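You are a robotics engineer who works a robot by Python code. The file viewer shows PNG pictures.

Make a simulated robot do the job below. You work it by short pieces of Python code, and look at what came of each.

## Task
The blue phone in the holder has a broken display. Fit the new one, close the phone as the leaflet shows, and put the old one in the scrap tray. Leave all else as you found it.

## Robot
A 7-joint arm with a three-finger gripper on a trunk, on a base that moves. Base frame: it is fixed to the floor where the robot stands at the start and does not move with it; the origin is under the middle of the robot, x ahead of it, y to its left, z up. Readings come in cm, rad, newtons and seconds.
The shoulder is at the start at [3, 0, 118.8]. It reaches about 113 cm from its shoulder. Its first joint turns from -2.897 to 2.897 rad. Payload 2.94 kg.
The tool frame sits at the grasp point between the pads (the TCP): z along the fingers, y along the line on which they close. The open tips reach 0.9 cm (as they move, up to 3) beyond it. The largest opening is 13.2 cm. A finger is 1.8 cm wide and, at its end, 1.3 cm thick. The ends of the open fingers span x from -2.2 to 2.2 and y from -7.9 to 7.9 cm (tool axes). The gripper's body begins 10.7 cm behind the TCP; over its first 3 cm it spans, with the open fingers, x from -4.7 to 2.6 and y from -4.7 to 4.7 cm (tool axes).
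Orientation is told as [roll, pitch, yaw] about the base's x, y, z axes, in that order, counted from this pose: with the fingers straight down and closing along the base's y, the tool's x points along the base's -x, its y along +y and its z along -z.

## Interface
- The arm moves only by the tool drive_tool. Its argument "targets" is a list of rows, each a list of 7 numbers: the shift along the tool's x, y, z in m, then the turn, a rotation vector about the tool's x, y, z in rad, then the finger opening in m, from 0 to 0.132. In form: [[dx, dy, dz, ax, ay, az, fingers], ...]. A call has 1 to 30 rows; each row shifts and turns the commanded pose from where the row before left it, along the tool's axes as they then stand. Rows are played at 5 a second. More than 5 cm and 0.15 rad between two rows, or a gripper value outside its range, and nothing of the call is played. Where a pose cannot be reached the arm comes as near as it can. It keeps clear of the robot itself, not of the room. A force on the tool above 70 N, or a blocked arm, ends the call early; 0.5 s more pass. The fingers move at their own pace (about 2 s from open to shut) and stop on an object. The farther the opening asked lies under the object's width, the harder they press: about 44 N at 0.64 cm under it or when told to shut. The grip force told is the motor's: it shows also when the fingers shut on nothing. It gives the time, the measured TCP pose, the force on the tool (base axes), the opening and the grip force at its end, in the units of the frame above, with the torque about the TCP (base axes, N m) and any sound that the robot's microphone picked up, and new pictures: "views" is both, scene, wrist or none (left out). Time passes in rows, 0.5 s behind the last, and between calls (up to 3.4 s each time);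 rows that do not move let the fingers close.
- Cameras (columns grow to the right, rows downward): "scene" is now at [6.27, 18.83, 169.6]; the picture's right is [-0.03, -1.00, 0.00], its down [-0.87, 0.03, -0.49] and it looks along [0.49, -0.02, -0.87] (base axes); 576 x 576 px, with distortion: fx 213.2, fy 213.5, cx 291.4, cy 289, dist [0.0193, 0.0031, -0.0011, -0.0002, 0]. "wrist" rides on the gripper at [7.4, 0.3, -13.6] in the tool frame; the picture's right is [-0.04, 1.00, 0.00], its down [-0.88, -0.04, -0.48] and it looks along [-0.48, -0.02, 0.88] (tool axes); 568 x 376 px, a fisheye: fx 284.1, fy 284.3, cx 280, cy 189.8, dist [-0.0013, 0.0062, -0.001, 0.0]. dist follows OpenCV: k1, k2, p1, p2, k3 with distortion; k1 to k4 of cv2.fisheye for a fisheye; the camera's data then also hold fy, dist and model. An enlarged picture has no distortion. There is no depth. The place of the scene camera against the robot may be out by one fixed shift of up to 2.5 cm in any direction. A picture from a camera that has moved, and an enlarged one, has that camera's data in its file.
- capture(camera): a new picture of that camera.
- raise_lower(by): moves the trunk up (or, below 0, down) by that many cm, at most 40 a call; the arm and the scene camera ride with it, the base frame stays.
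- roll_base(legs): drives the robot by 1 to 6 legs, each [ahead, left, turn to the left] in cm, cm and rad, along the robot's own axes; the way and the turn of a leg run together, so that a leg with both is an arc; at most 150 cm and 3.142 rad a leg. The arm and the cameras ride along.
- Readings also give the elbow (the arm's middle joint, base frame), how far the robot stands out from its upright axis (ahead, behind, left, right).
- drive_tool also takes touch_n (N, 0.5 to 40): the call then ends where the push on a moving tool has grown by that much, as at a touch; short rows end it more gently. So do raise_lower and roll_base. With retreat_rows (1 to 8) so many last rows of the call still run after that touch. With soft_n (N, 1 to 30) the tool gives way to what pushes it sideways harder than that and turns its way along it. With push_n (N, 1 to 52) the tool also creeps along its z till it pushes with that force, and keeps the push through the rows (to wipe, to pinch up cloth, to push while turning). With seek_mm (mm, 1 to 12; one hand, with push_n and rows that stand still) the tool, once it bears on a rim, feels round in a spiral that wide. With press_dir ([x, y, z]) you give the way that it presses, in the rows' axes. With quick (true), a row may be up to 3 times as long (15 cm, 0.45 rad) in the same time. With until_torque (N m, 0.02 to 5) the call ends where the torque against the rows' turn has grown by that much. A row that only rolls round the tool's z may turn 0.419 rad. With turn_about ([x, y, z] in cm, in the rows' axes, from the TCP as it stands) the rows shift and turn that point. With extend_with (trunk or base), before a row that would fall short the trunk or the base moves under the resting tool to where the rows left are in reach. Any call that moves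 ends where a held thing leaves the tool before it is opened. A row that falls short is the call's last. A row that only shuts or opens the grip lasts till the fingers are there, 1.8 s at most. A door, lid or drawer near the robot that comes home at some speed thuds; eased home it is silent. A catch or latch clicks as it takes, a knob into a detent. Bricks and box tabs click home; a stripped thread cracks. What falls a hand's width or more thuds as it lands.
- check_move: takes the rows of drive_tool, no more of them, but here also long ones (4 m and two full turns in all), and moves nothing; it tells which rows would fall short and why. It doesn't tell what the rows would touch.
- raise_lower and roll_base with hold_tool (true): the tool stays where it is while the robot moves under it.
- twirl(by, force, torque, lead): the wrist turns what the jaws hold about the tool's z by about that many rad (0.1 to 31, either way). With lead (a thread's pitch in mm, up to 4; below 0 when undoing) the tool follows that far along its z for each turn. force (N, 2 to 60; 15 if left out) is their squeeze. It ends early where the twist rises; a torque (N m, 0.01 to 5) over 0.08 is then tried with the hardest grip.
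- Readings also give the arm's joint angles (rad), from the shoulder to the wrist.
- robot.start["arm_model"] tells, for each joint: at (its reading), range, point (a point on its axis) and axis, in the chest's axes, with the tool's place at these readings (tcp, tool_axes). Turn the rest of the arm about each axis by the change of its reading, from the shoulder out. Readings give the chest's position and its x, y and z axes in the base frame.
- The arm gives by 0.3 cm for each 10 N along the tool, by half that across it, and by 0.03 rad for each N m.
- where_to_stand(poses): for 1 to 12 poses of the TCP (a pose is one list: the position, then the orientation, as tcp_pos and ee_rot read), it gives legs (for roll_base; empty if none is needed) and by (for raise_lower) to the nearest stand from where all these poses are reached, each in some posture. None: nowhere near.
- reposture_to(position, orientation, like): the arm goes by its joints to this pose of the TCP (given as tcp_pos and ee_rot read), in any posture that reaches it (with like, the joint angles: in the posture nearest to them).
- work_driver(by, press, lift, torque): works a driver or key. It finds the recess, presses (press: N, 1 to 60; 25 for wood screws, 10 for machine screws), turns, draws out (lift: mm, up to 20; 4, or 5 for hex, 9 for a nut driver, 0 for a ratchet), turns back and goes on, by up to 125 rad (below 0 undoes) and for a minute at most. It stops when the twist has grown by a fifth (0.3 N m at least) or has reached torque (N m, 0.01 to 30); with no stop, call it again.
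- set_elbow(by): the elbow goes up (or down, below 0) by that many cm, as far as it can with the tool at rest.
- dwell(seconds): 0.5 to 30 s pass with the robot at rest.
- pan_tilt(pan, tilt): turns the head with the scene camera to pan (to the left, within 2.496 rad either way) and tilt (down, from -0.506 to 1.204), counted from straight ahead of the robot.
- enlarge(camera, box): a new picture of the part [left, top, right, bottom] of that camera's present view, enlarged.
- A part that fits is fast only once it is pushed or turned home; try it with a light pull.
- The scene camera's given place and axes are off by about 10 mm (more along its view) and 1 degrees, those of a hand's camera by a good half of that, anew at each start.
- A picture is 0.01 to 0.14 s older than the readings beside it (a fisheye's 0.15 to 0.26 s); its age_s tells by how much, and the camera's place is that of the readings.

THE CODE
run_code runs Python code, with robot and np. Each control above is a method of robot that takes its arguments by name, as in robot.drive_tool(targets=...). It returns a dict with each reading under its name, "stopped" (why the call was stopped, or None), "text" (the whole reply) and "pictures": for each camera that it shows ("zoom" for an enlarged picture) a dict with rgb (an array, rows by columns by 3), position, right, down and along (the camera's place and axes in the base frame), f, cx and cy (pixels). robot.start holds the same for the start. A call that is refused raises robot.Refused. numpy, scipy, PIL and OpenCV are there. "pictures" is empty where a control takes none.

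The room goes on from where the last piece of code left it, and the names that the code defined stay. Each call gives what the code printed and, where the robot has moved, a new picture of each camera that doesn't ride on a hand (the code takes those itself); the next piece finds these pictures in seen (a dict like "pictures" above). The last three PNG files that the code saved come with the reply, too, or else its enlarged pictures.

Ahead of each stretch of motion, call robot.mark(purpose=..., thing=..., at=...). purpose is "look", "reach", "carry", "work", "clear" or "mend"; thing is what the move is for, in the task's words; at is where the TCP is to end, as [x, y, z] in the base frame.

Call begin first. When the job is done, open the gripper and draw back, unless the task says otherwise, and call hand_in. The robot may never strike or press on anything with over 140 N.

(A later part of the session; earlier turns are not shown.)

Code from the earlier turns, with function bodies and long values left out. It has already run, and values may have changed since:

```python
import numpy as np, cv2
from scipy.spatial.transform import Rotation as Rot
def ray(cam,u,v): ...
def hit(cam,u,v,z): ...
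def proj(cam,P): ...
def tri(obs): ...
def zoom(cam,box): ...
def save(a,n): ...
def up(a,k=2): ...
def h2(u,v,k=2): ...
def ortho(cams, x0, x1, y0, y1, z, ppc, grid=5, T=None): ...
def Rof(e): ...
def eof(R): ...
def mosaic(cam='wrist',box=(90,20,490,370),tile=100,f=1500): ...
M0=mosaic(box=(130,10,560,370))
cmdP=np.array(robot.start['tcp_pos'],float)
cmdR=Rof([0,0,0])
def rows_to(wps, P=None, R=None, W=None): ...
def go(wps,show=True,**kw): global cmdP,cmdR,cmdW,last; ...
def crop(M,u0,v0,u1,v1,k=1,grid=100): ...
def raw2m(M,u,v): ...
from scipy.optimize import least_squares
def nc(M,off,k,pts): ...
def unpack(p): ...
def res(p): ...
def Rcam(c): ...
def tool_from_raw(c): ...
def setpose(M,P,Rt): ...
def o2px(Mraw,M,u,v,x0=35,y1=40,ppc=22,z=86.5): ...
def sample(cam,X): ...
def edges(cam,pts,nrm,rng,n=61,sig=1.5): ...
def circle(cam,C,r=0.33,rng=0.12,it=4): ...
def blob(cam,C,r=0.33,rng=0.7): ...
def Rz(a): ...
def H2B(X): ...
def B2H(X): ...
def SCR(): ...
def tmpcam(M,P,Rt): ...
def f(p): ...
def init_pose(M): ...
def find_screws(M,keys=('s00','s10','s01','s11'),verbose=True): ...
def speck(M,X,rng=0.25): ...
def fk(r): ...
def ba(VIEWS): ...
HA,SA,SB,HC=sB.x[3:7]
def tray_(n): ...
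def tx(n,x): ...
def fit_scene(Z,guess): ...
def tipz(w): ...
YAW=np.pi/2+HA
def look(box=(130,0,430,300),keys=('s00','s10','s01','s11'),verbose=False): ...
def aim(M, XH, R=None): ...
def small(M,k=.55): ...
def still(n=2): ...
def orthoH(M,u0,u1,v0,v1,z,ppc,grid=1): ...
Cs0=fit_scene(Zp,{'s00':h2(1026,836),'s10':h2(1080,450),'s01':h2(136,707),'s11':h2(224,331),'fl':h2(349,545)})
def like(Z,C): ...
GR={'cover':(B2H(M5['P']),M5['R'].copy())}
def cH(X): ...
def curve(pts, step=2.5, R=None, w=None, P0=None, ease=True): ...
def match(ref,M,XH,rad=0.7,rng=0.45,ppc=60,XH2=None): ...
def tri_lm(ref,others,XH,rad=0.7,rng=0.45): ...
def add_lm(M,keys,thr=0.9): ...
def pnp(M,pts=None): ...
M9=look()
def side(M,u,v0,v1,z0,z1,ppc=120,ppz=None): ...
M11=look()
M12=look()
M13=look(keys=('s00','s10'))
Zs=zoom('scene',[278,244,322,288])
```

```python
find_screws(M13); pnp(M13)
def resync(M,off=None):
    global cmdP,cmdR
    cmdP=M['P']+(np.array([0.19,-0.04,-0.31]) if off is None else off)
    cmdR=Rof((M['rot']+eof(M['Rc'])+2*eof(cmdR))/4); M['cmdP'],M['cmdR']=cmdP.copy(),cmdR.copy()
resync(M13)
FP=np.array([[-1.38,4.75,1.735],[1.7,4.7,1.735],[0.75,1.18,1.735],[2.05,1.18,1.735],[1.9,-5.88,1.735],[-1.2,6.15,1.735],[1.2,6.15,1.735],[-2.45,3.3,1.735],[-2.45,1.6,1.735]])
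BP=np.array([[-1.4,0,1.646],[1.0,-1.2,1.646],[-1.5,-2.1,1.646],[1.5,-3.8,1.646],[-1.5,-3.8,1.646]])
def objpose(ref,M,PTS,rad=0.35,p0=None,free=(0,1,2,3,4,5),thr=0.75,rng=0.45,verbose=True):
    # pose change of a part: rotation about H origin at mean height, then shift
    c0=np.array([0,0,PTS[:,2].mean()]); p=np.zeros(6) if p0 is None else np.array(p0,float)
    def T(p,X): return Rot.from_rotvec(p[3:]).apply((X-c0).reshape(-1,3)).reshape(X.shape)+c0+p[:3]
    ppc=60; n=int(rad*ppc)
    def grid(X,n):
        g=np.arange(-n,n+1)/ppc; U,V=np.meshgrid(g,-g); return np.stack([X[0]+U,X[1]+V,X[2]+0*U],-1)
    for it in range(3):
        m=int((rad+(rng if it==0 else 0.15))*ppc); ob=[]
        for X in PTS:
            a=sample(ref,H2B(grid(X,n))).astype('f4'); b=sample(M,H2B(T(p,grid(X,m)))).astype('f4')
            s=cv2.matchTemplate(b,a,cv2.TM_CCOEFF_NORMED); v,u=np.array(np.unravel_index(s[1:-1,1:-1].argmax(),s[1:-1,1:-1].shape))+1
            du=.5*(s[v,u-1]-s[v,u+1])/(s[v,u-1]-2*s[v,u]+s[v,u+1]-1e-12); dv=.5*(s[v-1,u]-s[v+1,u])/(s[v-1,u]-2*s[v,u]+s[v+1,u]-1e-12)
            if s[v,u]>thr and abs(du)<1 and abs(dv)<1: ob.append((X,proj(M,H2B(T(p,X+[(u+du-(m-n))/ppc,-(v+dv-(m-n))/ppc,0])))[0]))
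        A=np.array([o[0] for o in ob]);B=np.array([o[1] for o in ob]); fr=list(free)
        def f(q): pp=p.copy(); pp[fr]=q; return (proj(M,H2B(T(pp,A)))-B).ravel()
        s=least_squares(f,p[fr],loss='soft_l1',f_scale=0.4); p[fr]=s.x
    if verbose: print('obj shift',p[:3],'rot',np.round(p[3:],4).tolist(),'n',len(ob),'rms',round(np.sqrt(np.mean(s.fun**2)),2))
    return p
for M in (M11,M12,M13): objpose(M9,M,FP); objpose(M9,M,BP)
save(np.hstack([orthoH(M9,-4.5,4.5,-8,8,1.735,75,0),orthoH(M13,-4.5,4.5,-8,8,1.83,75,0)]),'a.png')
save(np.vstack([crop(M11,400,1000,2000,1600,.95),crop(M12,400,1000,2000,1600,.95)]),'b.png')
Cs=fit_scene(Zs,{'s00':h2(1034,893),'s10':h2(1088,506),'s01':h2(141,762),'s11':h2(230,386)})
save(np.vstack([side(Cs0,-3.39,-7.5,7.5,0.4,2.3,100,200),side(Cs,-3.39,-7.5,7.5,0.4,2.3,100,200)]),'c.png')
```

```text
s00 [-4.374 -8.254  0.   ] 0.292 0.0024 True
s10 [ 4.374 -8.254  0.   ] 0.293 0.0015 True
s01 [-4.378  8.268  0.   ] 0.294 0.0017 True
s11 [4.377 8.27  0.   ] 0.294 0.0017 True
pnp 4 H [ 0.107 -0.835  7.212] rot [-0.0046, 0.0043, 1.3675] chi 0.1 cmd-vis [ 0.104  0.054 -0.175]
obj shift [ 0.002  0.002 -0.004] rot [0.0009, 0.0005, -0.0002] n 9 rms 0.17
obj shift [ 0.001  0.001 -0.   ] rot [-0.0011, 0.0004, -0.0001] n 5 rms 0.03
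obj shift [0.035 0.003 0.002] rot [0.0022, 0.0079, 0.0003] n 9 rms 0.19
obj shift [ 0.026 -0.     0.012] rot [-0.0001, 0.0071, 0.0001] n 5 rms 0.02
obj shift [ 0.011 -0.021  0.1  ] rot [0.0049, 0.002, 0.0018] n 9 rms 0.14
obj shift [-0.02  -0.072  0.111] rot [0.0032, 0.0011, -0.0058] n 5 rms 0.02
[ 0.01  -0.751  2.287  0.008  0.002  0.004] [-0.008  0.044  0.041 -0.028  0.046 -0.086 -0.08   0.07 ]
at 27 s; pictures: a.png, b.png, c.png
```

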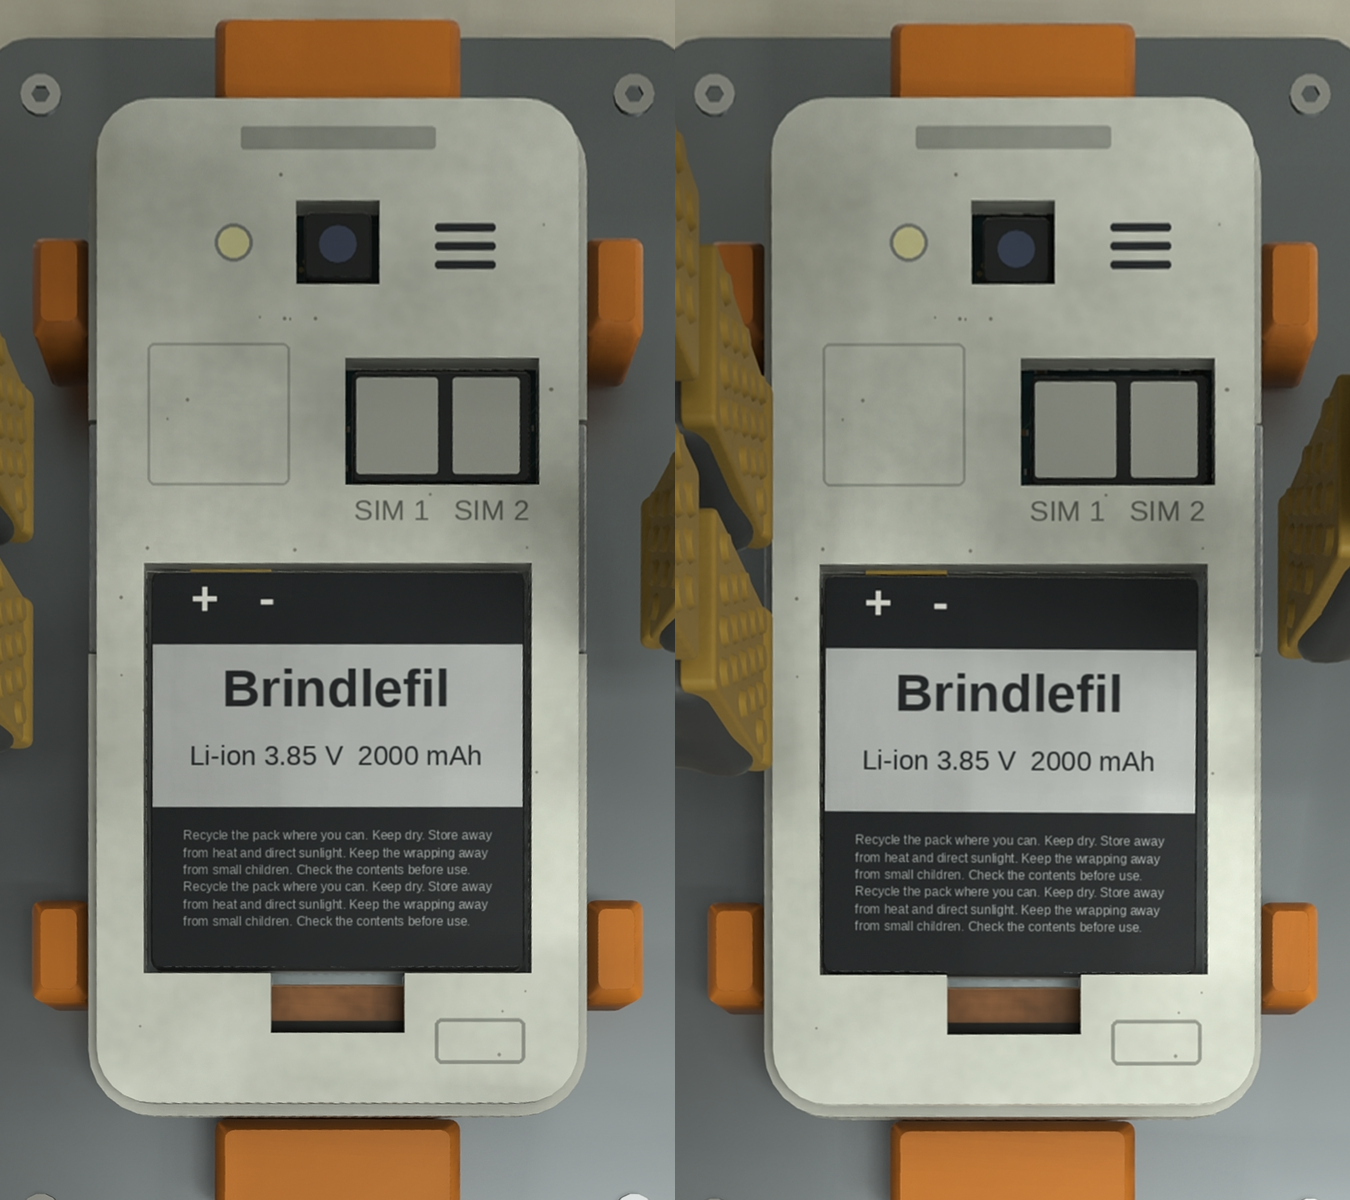

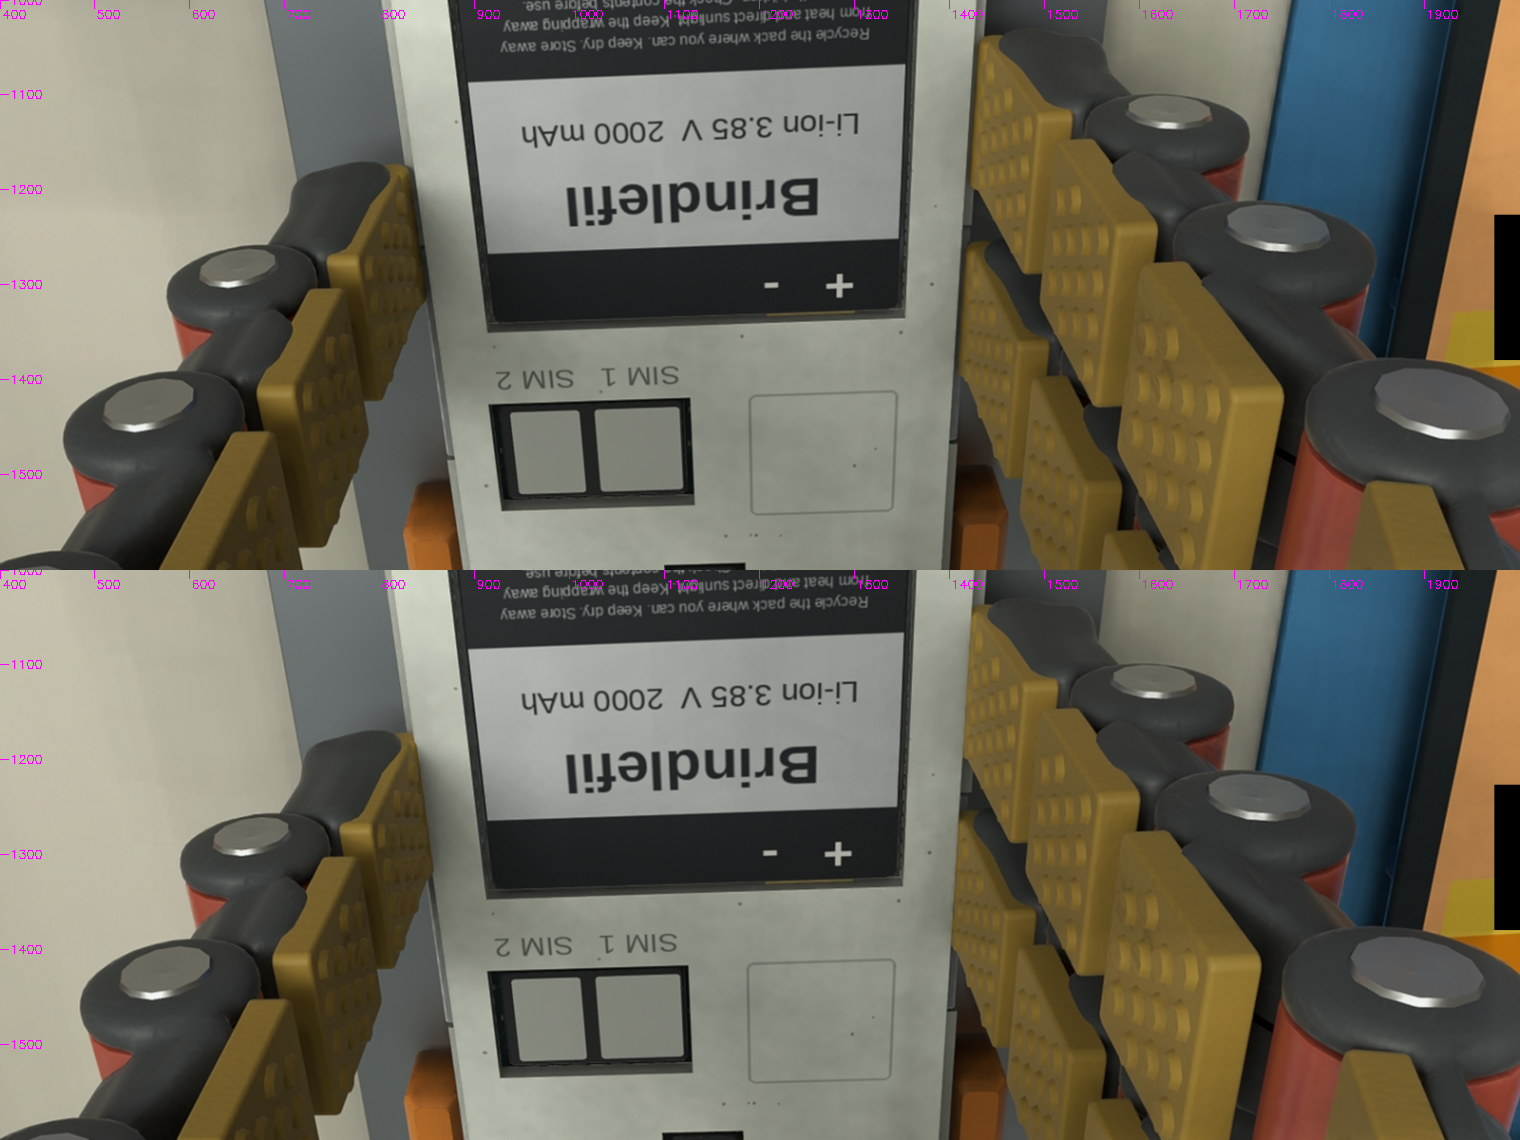

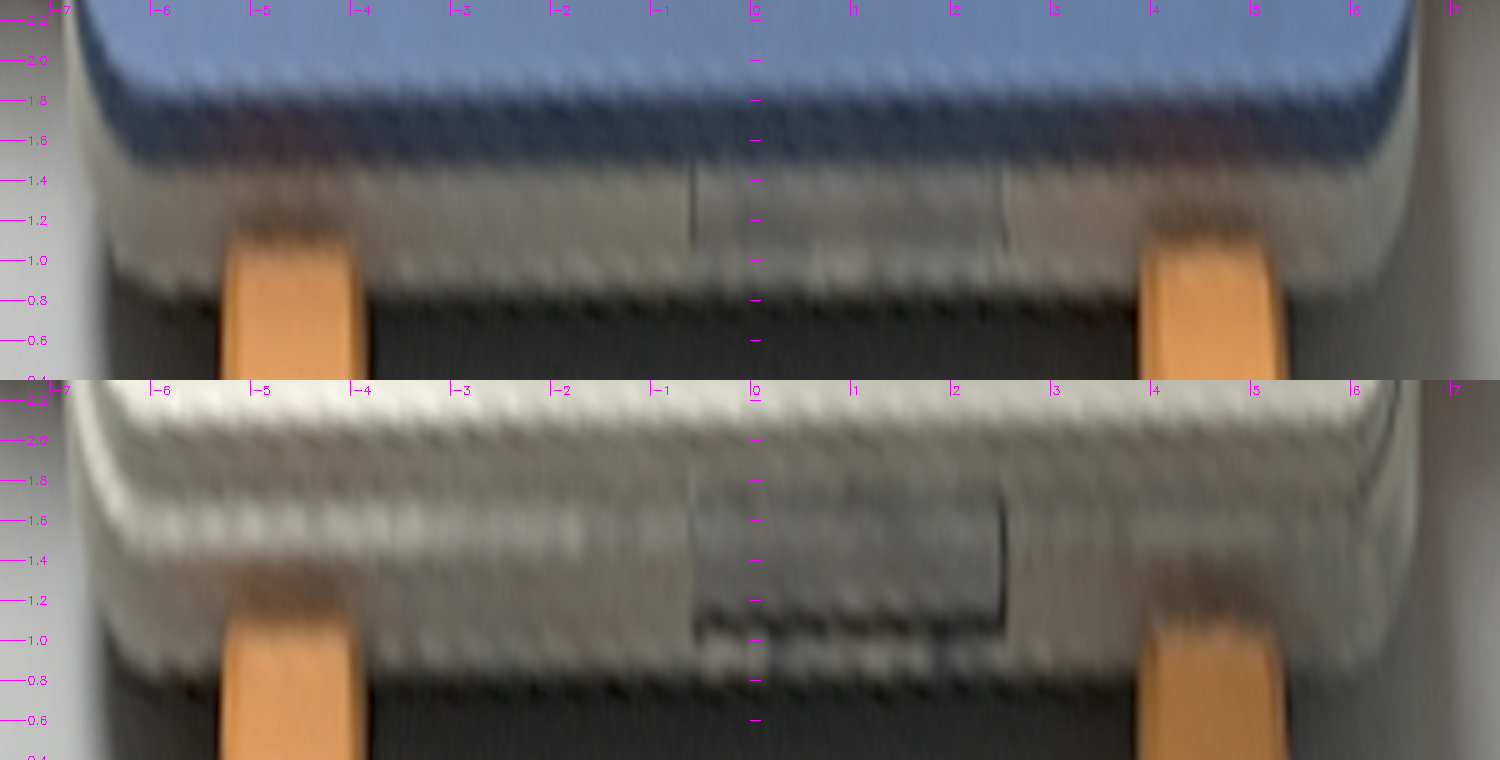

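```python
def gam(im,g=0.6): return (255*(im/255.)**g).astype('u1')
def toolplane(M,x,y0,y1,z0,z1,ppc=250):
    Y,Z=np.meshgrid(np.arange(y0,y1,1/ppc),np.arange(z0,z1,1/ppc)); X=np.stack([x+0*Y,Y,Z],-1)@M['R'].T+M['P']
    im=gam(sample(M,X)).copy()
    for z in np.arange(np.ceil(z0*5)/5,z1,.2):
        y=int(round((z-z0)*ppc)); cv2.line(im,(0,y),(15,y),(255,0,255),1); cv2.putText(im,'%.1f'%z,(17,y+4),0,.4,(255,0,255),1)
    for v in np.arange(np.ceil(y0*5)/5,y1,.2):
        x_=int(round((v-y0)*ppc)); cv2.line(im,(x_,0),(x_,15),(255,0,255),1); cv2.putText(im,'%.1f'%v,(x_+2,24),0,.4,(255,0,255),1)
    return im
save(np.hstack([toolplane(M0,0.895,-8.4,-6.0,-1.5,1.9),toolplane(M0,2.195,6.0,8.4,-1.5,1.9)]),'a.png')
save(np.hstack([gam(crop(M0,290,3110,510,3330,3.2,0)),gam(crop(M0,1730,2940,1950,3160,3.2,0))]),'b.png')
save(np.vstack([np.hstack([gam(crop(M,700,1150,900,1350,3.3,0)),gam(crop(M,1380,1010,1580,1210,3.3,0))]) for M in (M11,M12)]),'c.png')
```

```text
at 27 s; pictures: a.png, b.png, c.png
```

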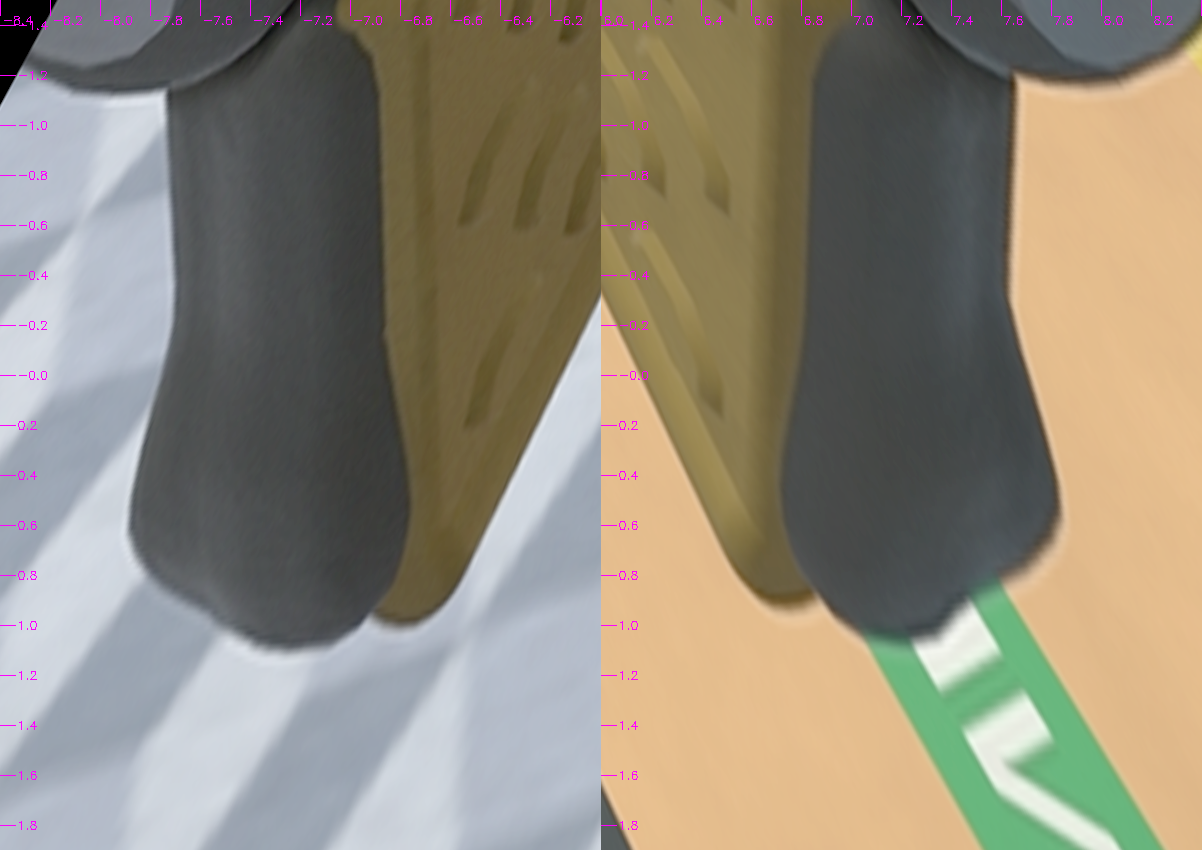

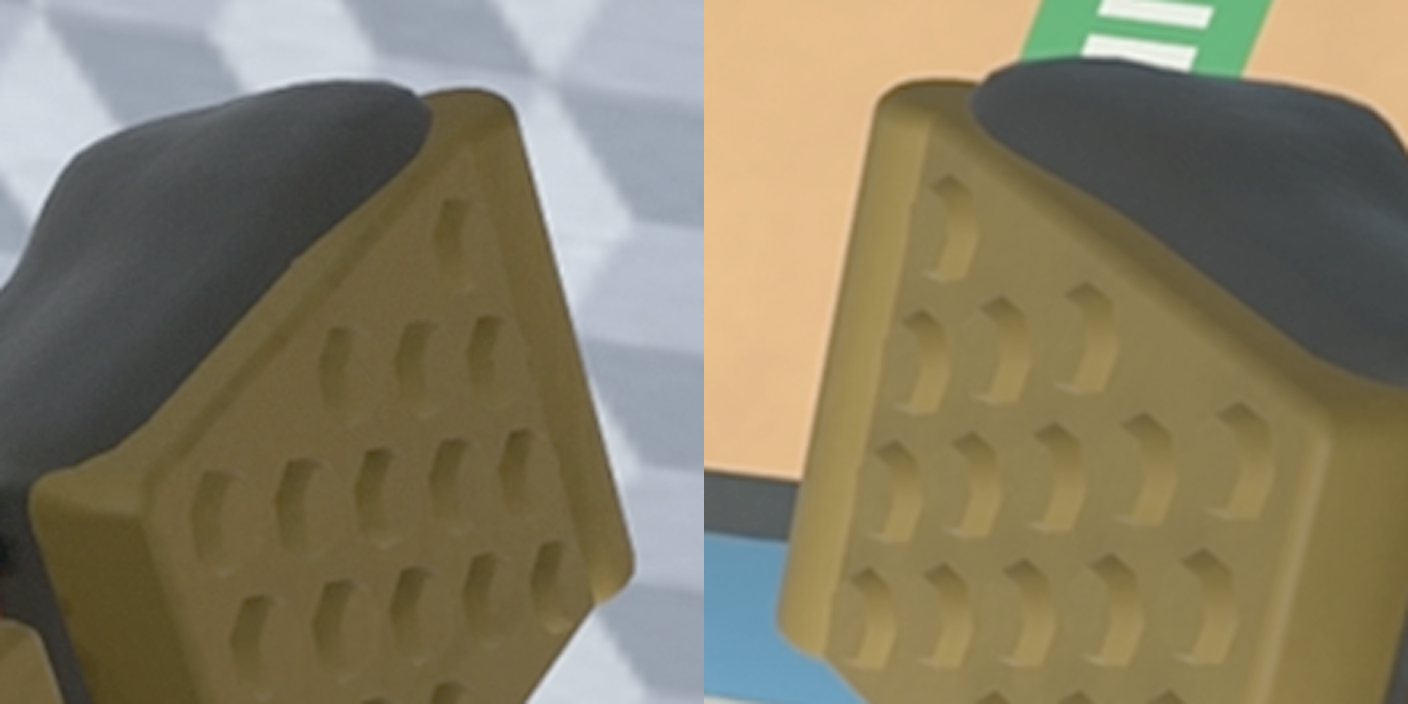

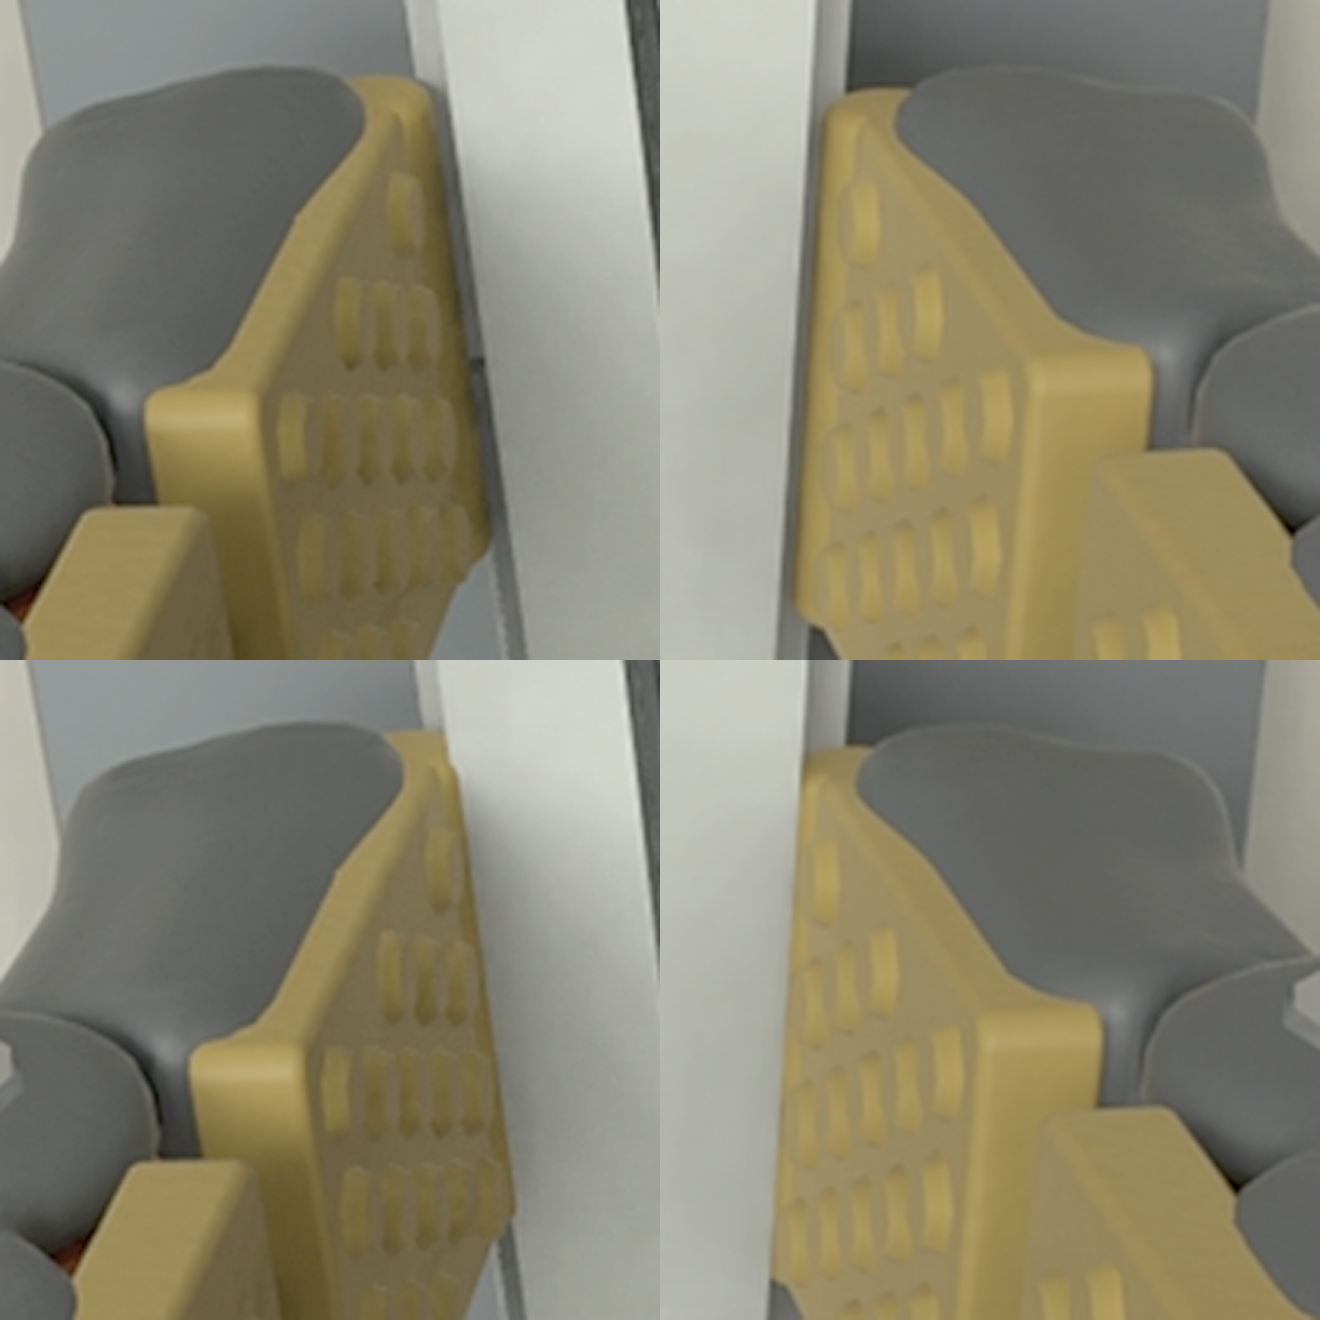

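```python
p,R=aim(M13,[0.06,-2.9,4.62])
robot.mark(purpose='mend',thing='mid frame: grip it again, deeper',at=p.tolist())
r=go(curve([p+[0,0,1.8],p],0.8,R,7.0)+[still(2)],touch_n=5)
M14=look(); objpose(M9,M14,FP)
save(small(M14),'a.png')
```

```text
cmd [65.937  9.238 90.181] [ 0.    -0.002  1.363] 7.0 | stopped None
t: 29.2 tcp_pos: [65.79, 9.32, 90.62] ee_rot: [-0.005, 0.002, 1.365] wrist_force: [-0.7, -0.2, 0.3] mean force: [-0.3, 0.12, -0.32] torque: [-0.02, -0.01, -0.03] gripper_width: 7.0 gripper_force: 0.1
pnp 4 H [-0.036 -2.878  4.764] rot [-0.0029, 0.0064, 1.3672] chi 0.44 cmd-vis [ 0.28  -0.081 -0.454]
pnp 4 H [-0.036 -2.878  4.764] rot [-0.0029, 0.0064, 1.3672] chi 0.44 cmd-vis [ 0.28  -0.081 -0.454]
obj shift [ 0.01  -0.015  0.104] rot [0.004, 0.0014, 0.0018] n 9 rms 0.18
at 29 s; pictures: scene, a.png
```

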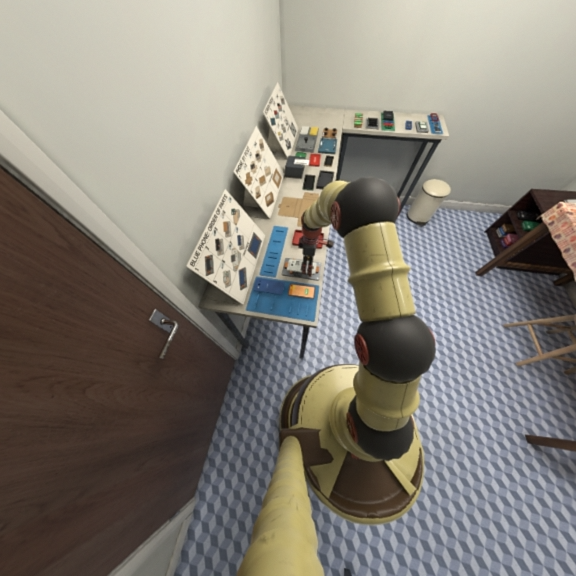

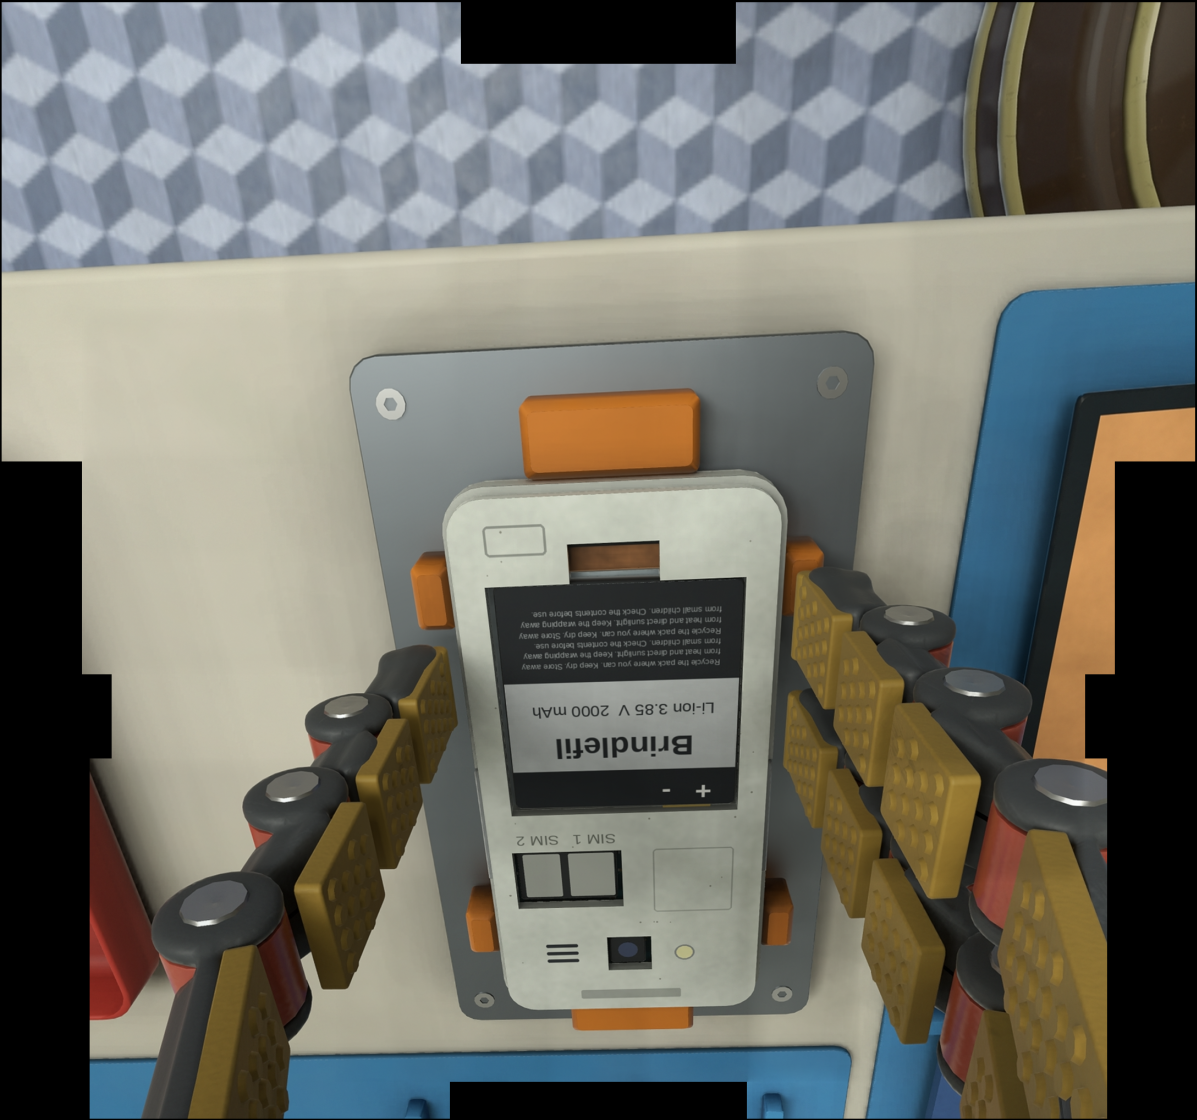

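```python
p,R=aim(M14,[0.012,-2.88,4.35],Rof([0.001,0.004,YAW+0.0018]))
r=go([(p+[0,0,0.4],R,6.66,0.2),(p,None,None,0.14),still(1),(None,None,5.95,1,1),still(3)],touch_n=8)
M15=look(); pf=objpose(M9,M15,FP)
save(small(M15),'a.png')
```

```text
cmd [65.984  9.227 89.766] [ 0.004 -0.004  1.364] 5.95 | stopped None
t: 31.8 tcp_pos: [66.0, 9.38, 90.24] ee_rot: [0.008, -0.002, 1.363] wrist_force: [2.9, 0.4, 2.1] mean force: [1.71, 0.2, 1.82] torque: [0.02, 0.05, 0.02] gripper_width: 6.45 gripper_force: 25.5
pnp 4 H [ 0.102 -2.847  4.42 ] rot [0.0093, 0.0033, 1.3664] chi 0.47 cmd-vis [ 0.185 -0.095 -0.524]
pnp 4 H [ 0.102 -2.847  4.42 ] rot [0.0093, 0.0033, 1.3664] chi 0.47 cmd-vis [ 0.185 -0.095 -0.524]
obj shift [0.075 0.003 0.124] rot [-0.0001, -0.0082, 0.0068] n 9 rms 0.18
at 32 s; pictures: scene, a.png
```

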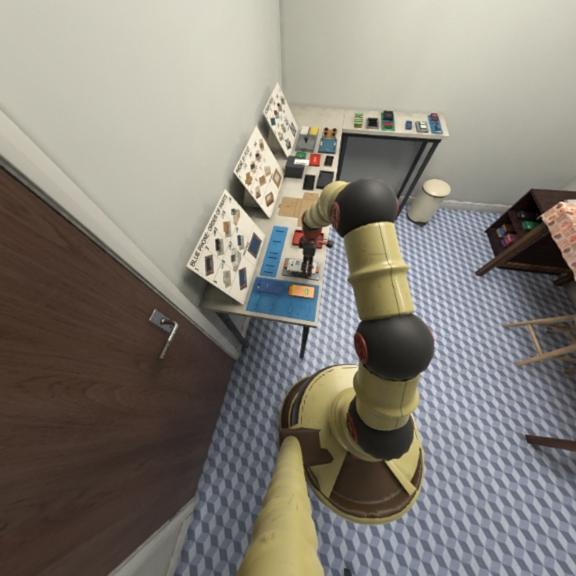

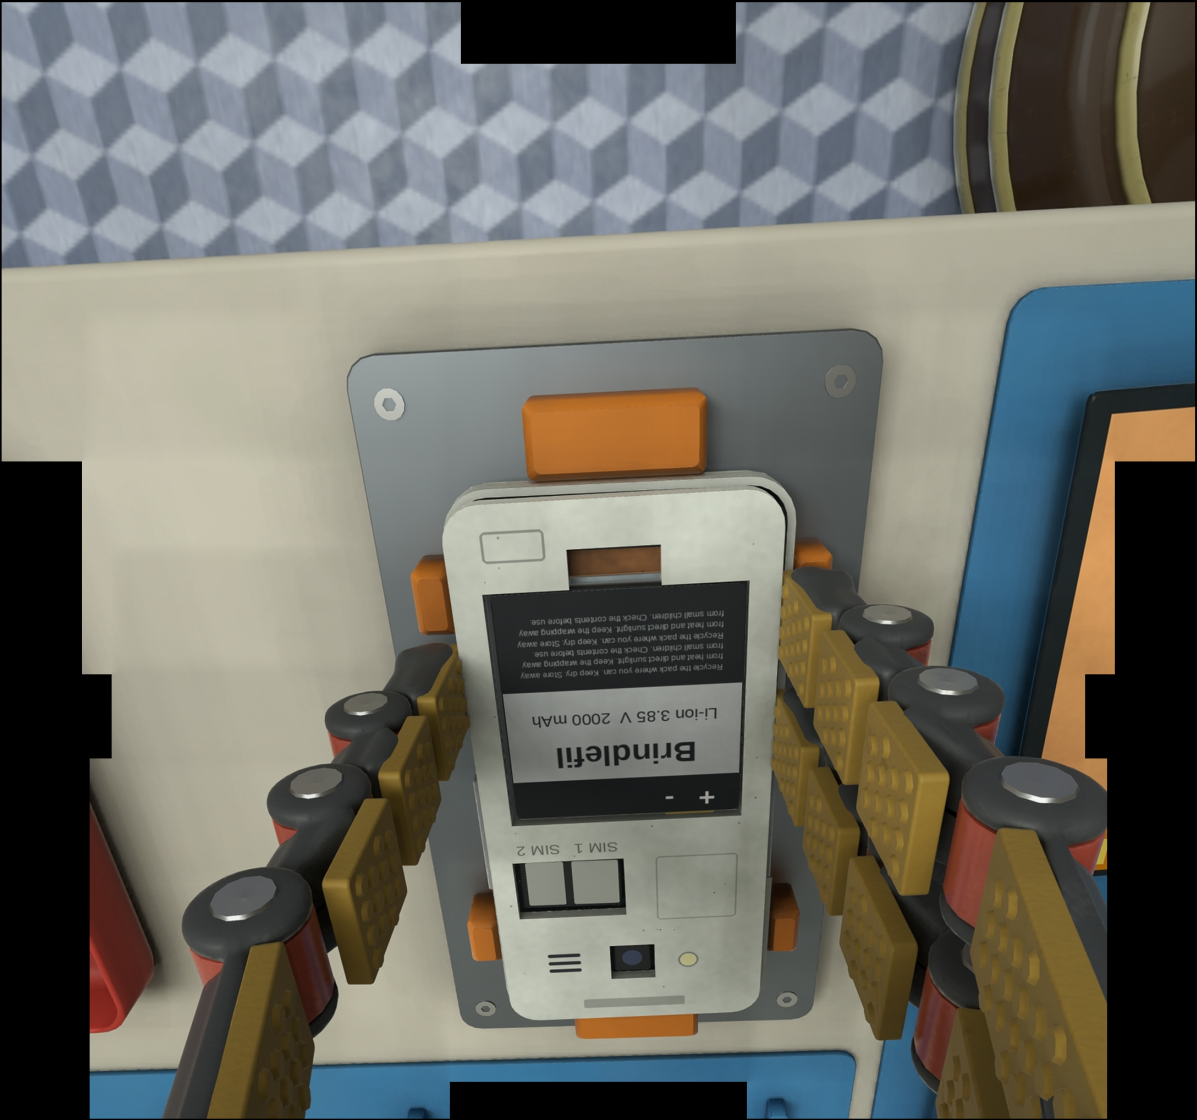

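```python
robot.mark(purpose='work',thing='mid frame with battery: lift it out',at=(cmdP+[0,0,1.1]).tolist())
r=go([(cmdP+[-0.05,0,1.1],None,None,0.16),still(2)],touch_n=10)
M16=look(keys=('s00','s10','s01','s11')); pf2=objpose(M9,M16,FP,p0=pf+np.r_[B2H(M16['P'])-B2H(M15['P']),0,0,0])
def ingrip(M,p,z0):
    X=H2B(np.array([0,0,z0])+p[:3]); Ro=Rz(HA)@Rot.from_rotvec(p[3:]).as_matrix()
    t=M['R'].T@(X-M['P']); Rr=M['R'].T@Ro
    print('in grip',t,np.round(Rot.from_matrix(Rz(HA).T@Rof([0,0,YAW])@Rr).as_rotvec(),4).tolist()); return t,Rr
ingrip(M15,pf,1.735);ingrip(M16,pf2,1.735)
save(small(M16),'a.png'); Zs=zoom('scene',[278,244,322,288]); save(up(Zs),'b.png')
```

```text
cmd [65.934  9.227 90.866] [ 0.004 -0.004  1.364] 5.95 | stopped None
t: 33.8 tcp_pos: [65.73, 9.23, 91.28] ee_rot: [0.008, -0.002, 1.363] wrist_force: [0.0, 0.7, -0.3] mean force: [0.06, 0.33, -0.36] torque: [-0.02, -0.01, 0.02] gripper_width: 6.45 gripper_force: 26.2
pnp 4 H [-0.009 -2.902  5.408] rot [0.0098, 0.0042, 1.3666] chi 0.38 cmd-vis [ 0.255 -0.064 -0.412]
pnp 4 H [-0.009 -2.902  5.408] rot [0.0098, 0.0042, 1.3666] chi 0.38 cmd-vis [ 0.255 -0.064 -0.412]
obj shift [-0.038 -0.056  1.111] rot [-0.0011, -0.0078, 0.007] n 9 rms 0.18
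in grip [-2.858  0.002  2.552] [0.0032, -0.0175, 0.0064]
in grip [-2.857  0.002  2.55 ] [0.0031, -0.0176, 0.0063]
at 34 s; pictures: scene, a.png, b.png
```

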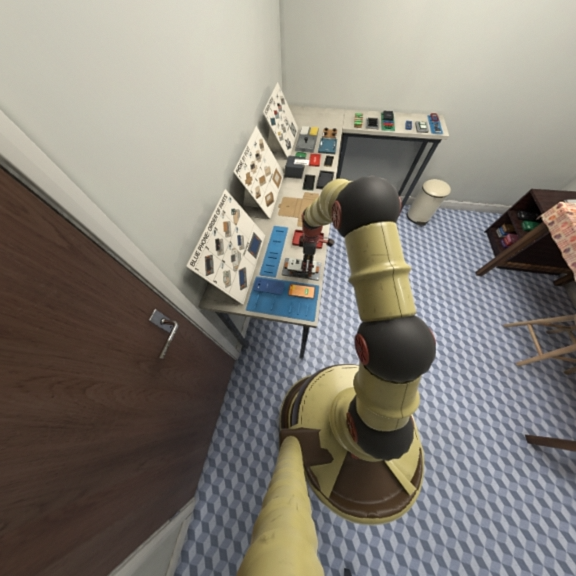

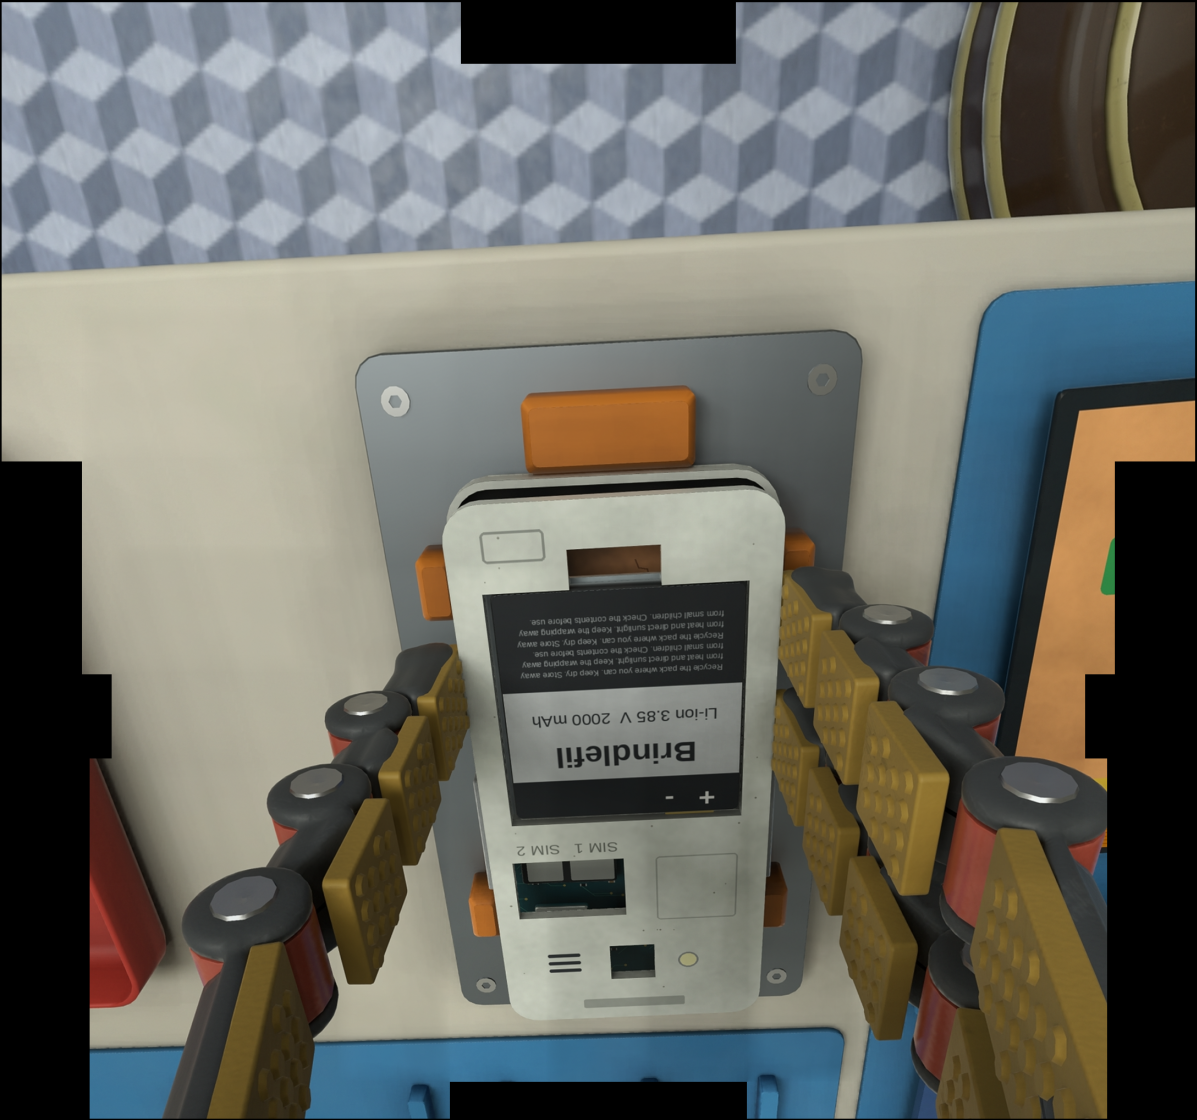

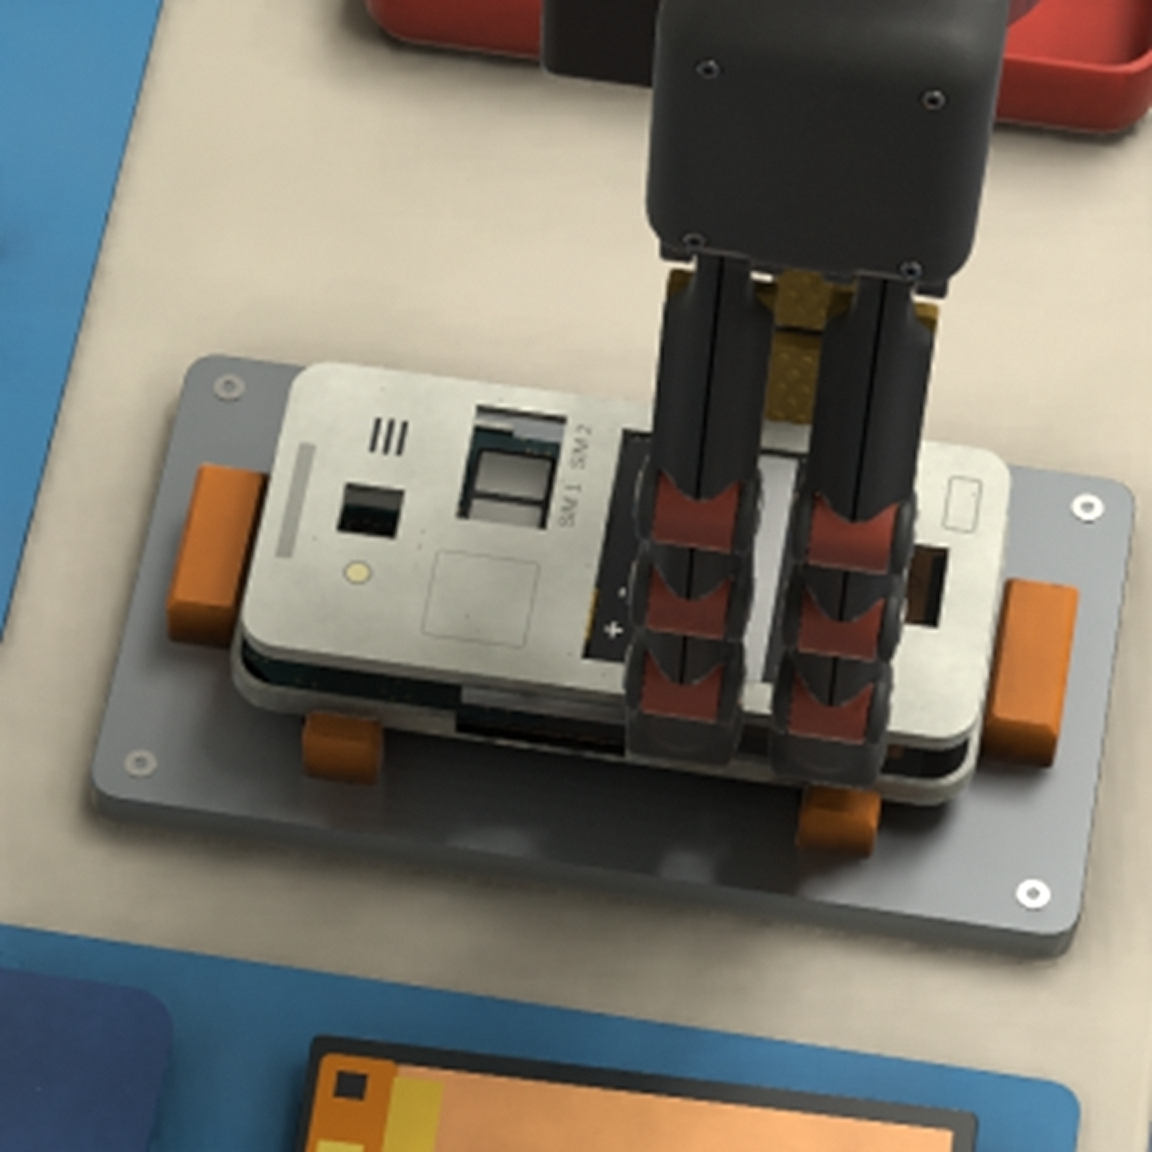

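```python
def objaim(M,p,z0,Xt,rot_t=(0,0,0)):
    # command pose that takes the held part (pose p seen in M) to centre Xt (H) and rotation rot_t
    X=H2B(np.array([0,0,z0])+p[:3]); Ro=Rz(HA)@Rot.from_rotvec(p[3:]).as_matrix(); Rn=Rz(HA)@Rot.from_rotvec(rot_t).as_matrix()
    D=Rn@Ro.T; Pn=H2B(Xt)+D@(M['P']-X)
    return Pn+M['cmdP']-M['P'], D@M['cmdR']
FRM=np.array([-21.35,13.5,0.44])
p,R=objaim(M16,pf2,1.735,FRM+[0,0,0.7])
robot.mark(purpose='carry',thing='mid frame with battery to the ribs of the mat',at=(p-[0,0,.7]).tolist())
r=go(curve([cmdP+[0,0,4],p+[0,0,5.5],p],2.5,R)+[still(2)])
M17=look(box=(0,0,470,330),keys=('s01','s11'),verbose=True)
pf3=objpose(M9,M17,FP,p0=np.r_[pf2[:3]+B2H(M17['P'])-B2H(M16['P']),0,0,0]); ingrip(M17,pf3,1.735)
save(orthoH(M17,-28,8,-2,22,-0.1,40),'a.png'); Zs=zoom('scene',[240,278,284,322]); save(up(Zs),'b.png')
```

```text
cmd [47.824 26.831 89.157] [ 0.012 -0.005  1.357] 5.95 | stopped None
t: 37.4 tcp_pos: [47.77, 26.85, 89.64] ee_rot: [0.015, -0.004, 1.355] wrist_force: [0.6, 0.8, -1.0] mean force: [0.04, 0.25, -0.77] torque: [-0.03, 0.03, 0.03] gripper_width: 6.45 gripper_force: 26.2
s01 [-4.456  8.322  0.   ] 0.295 0.0024 True
s11 [4.305 8.31  0.   ] 0.296 0.0027 True
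pnp 2 H [-21.053  10.64    3.732] rot [0.0152, -0.001, 1.3573] chi 0.01 cmd-vis [-0.006  0.001 -0.445]
s01 [-4.374  8.254  0.   ] 0.294 0.0021 True
s11 [4.375 8.254 0.   ] 0.295 0.0027 True
pnp 2 H [-21.052  10.641   3.731] rot [0.0152, -0.001, 1.3573] chi 0.01 cmd-vis [-0.006  0.001 -0.445]
obj shift [-21.07   13.501  -0.548] rot [0.0047, -0.0044, -0.0024] n 9 rms 0.04
in grip [-2.858  0.004  2.548] [0.0036, -0.0195, 0.0063]
at 37 s; pictures: scene, a.png, b.png
```

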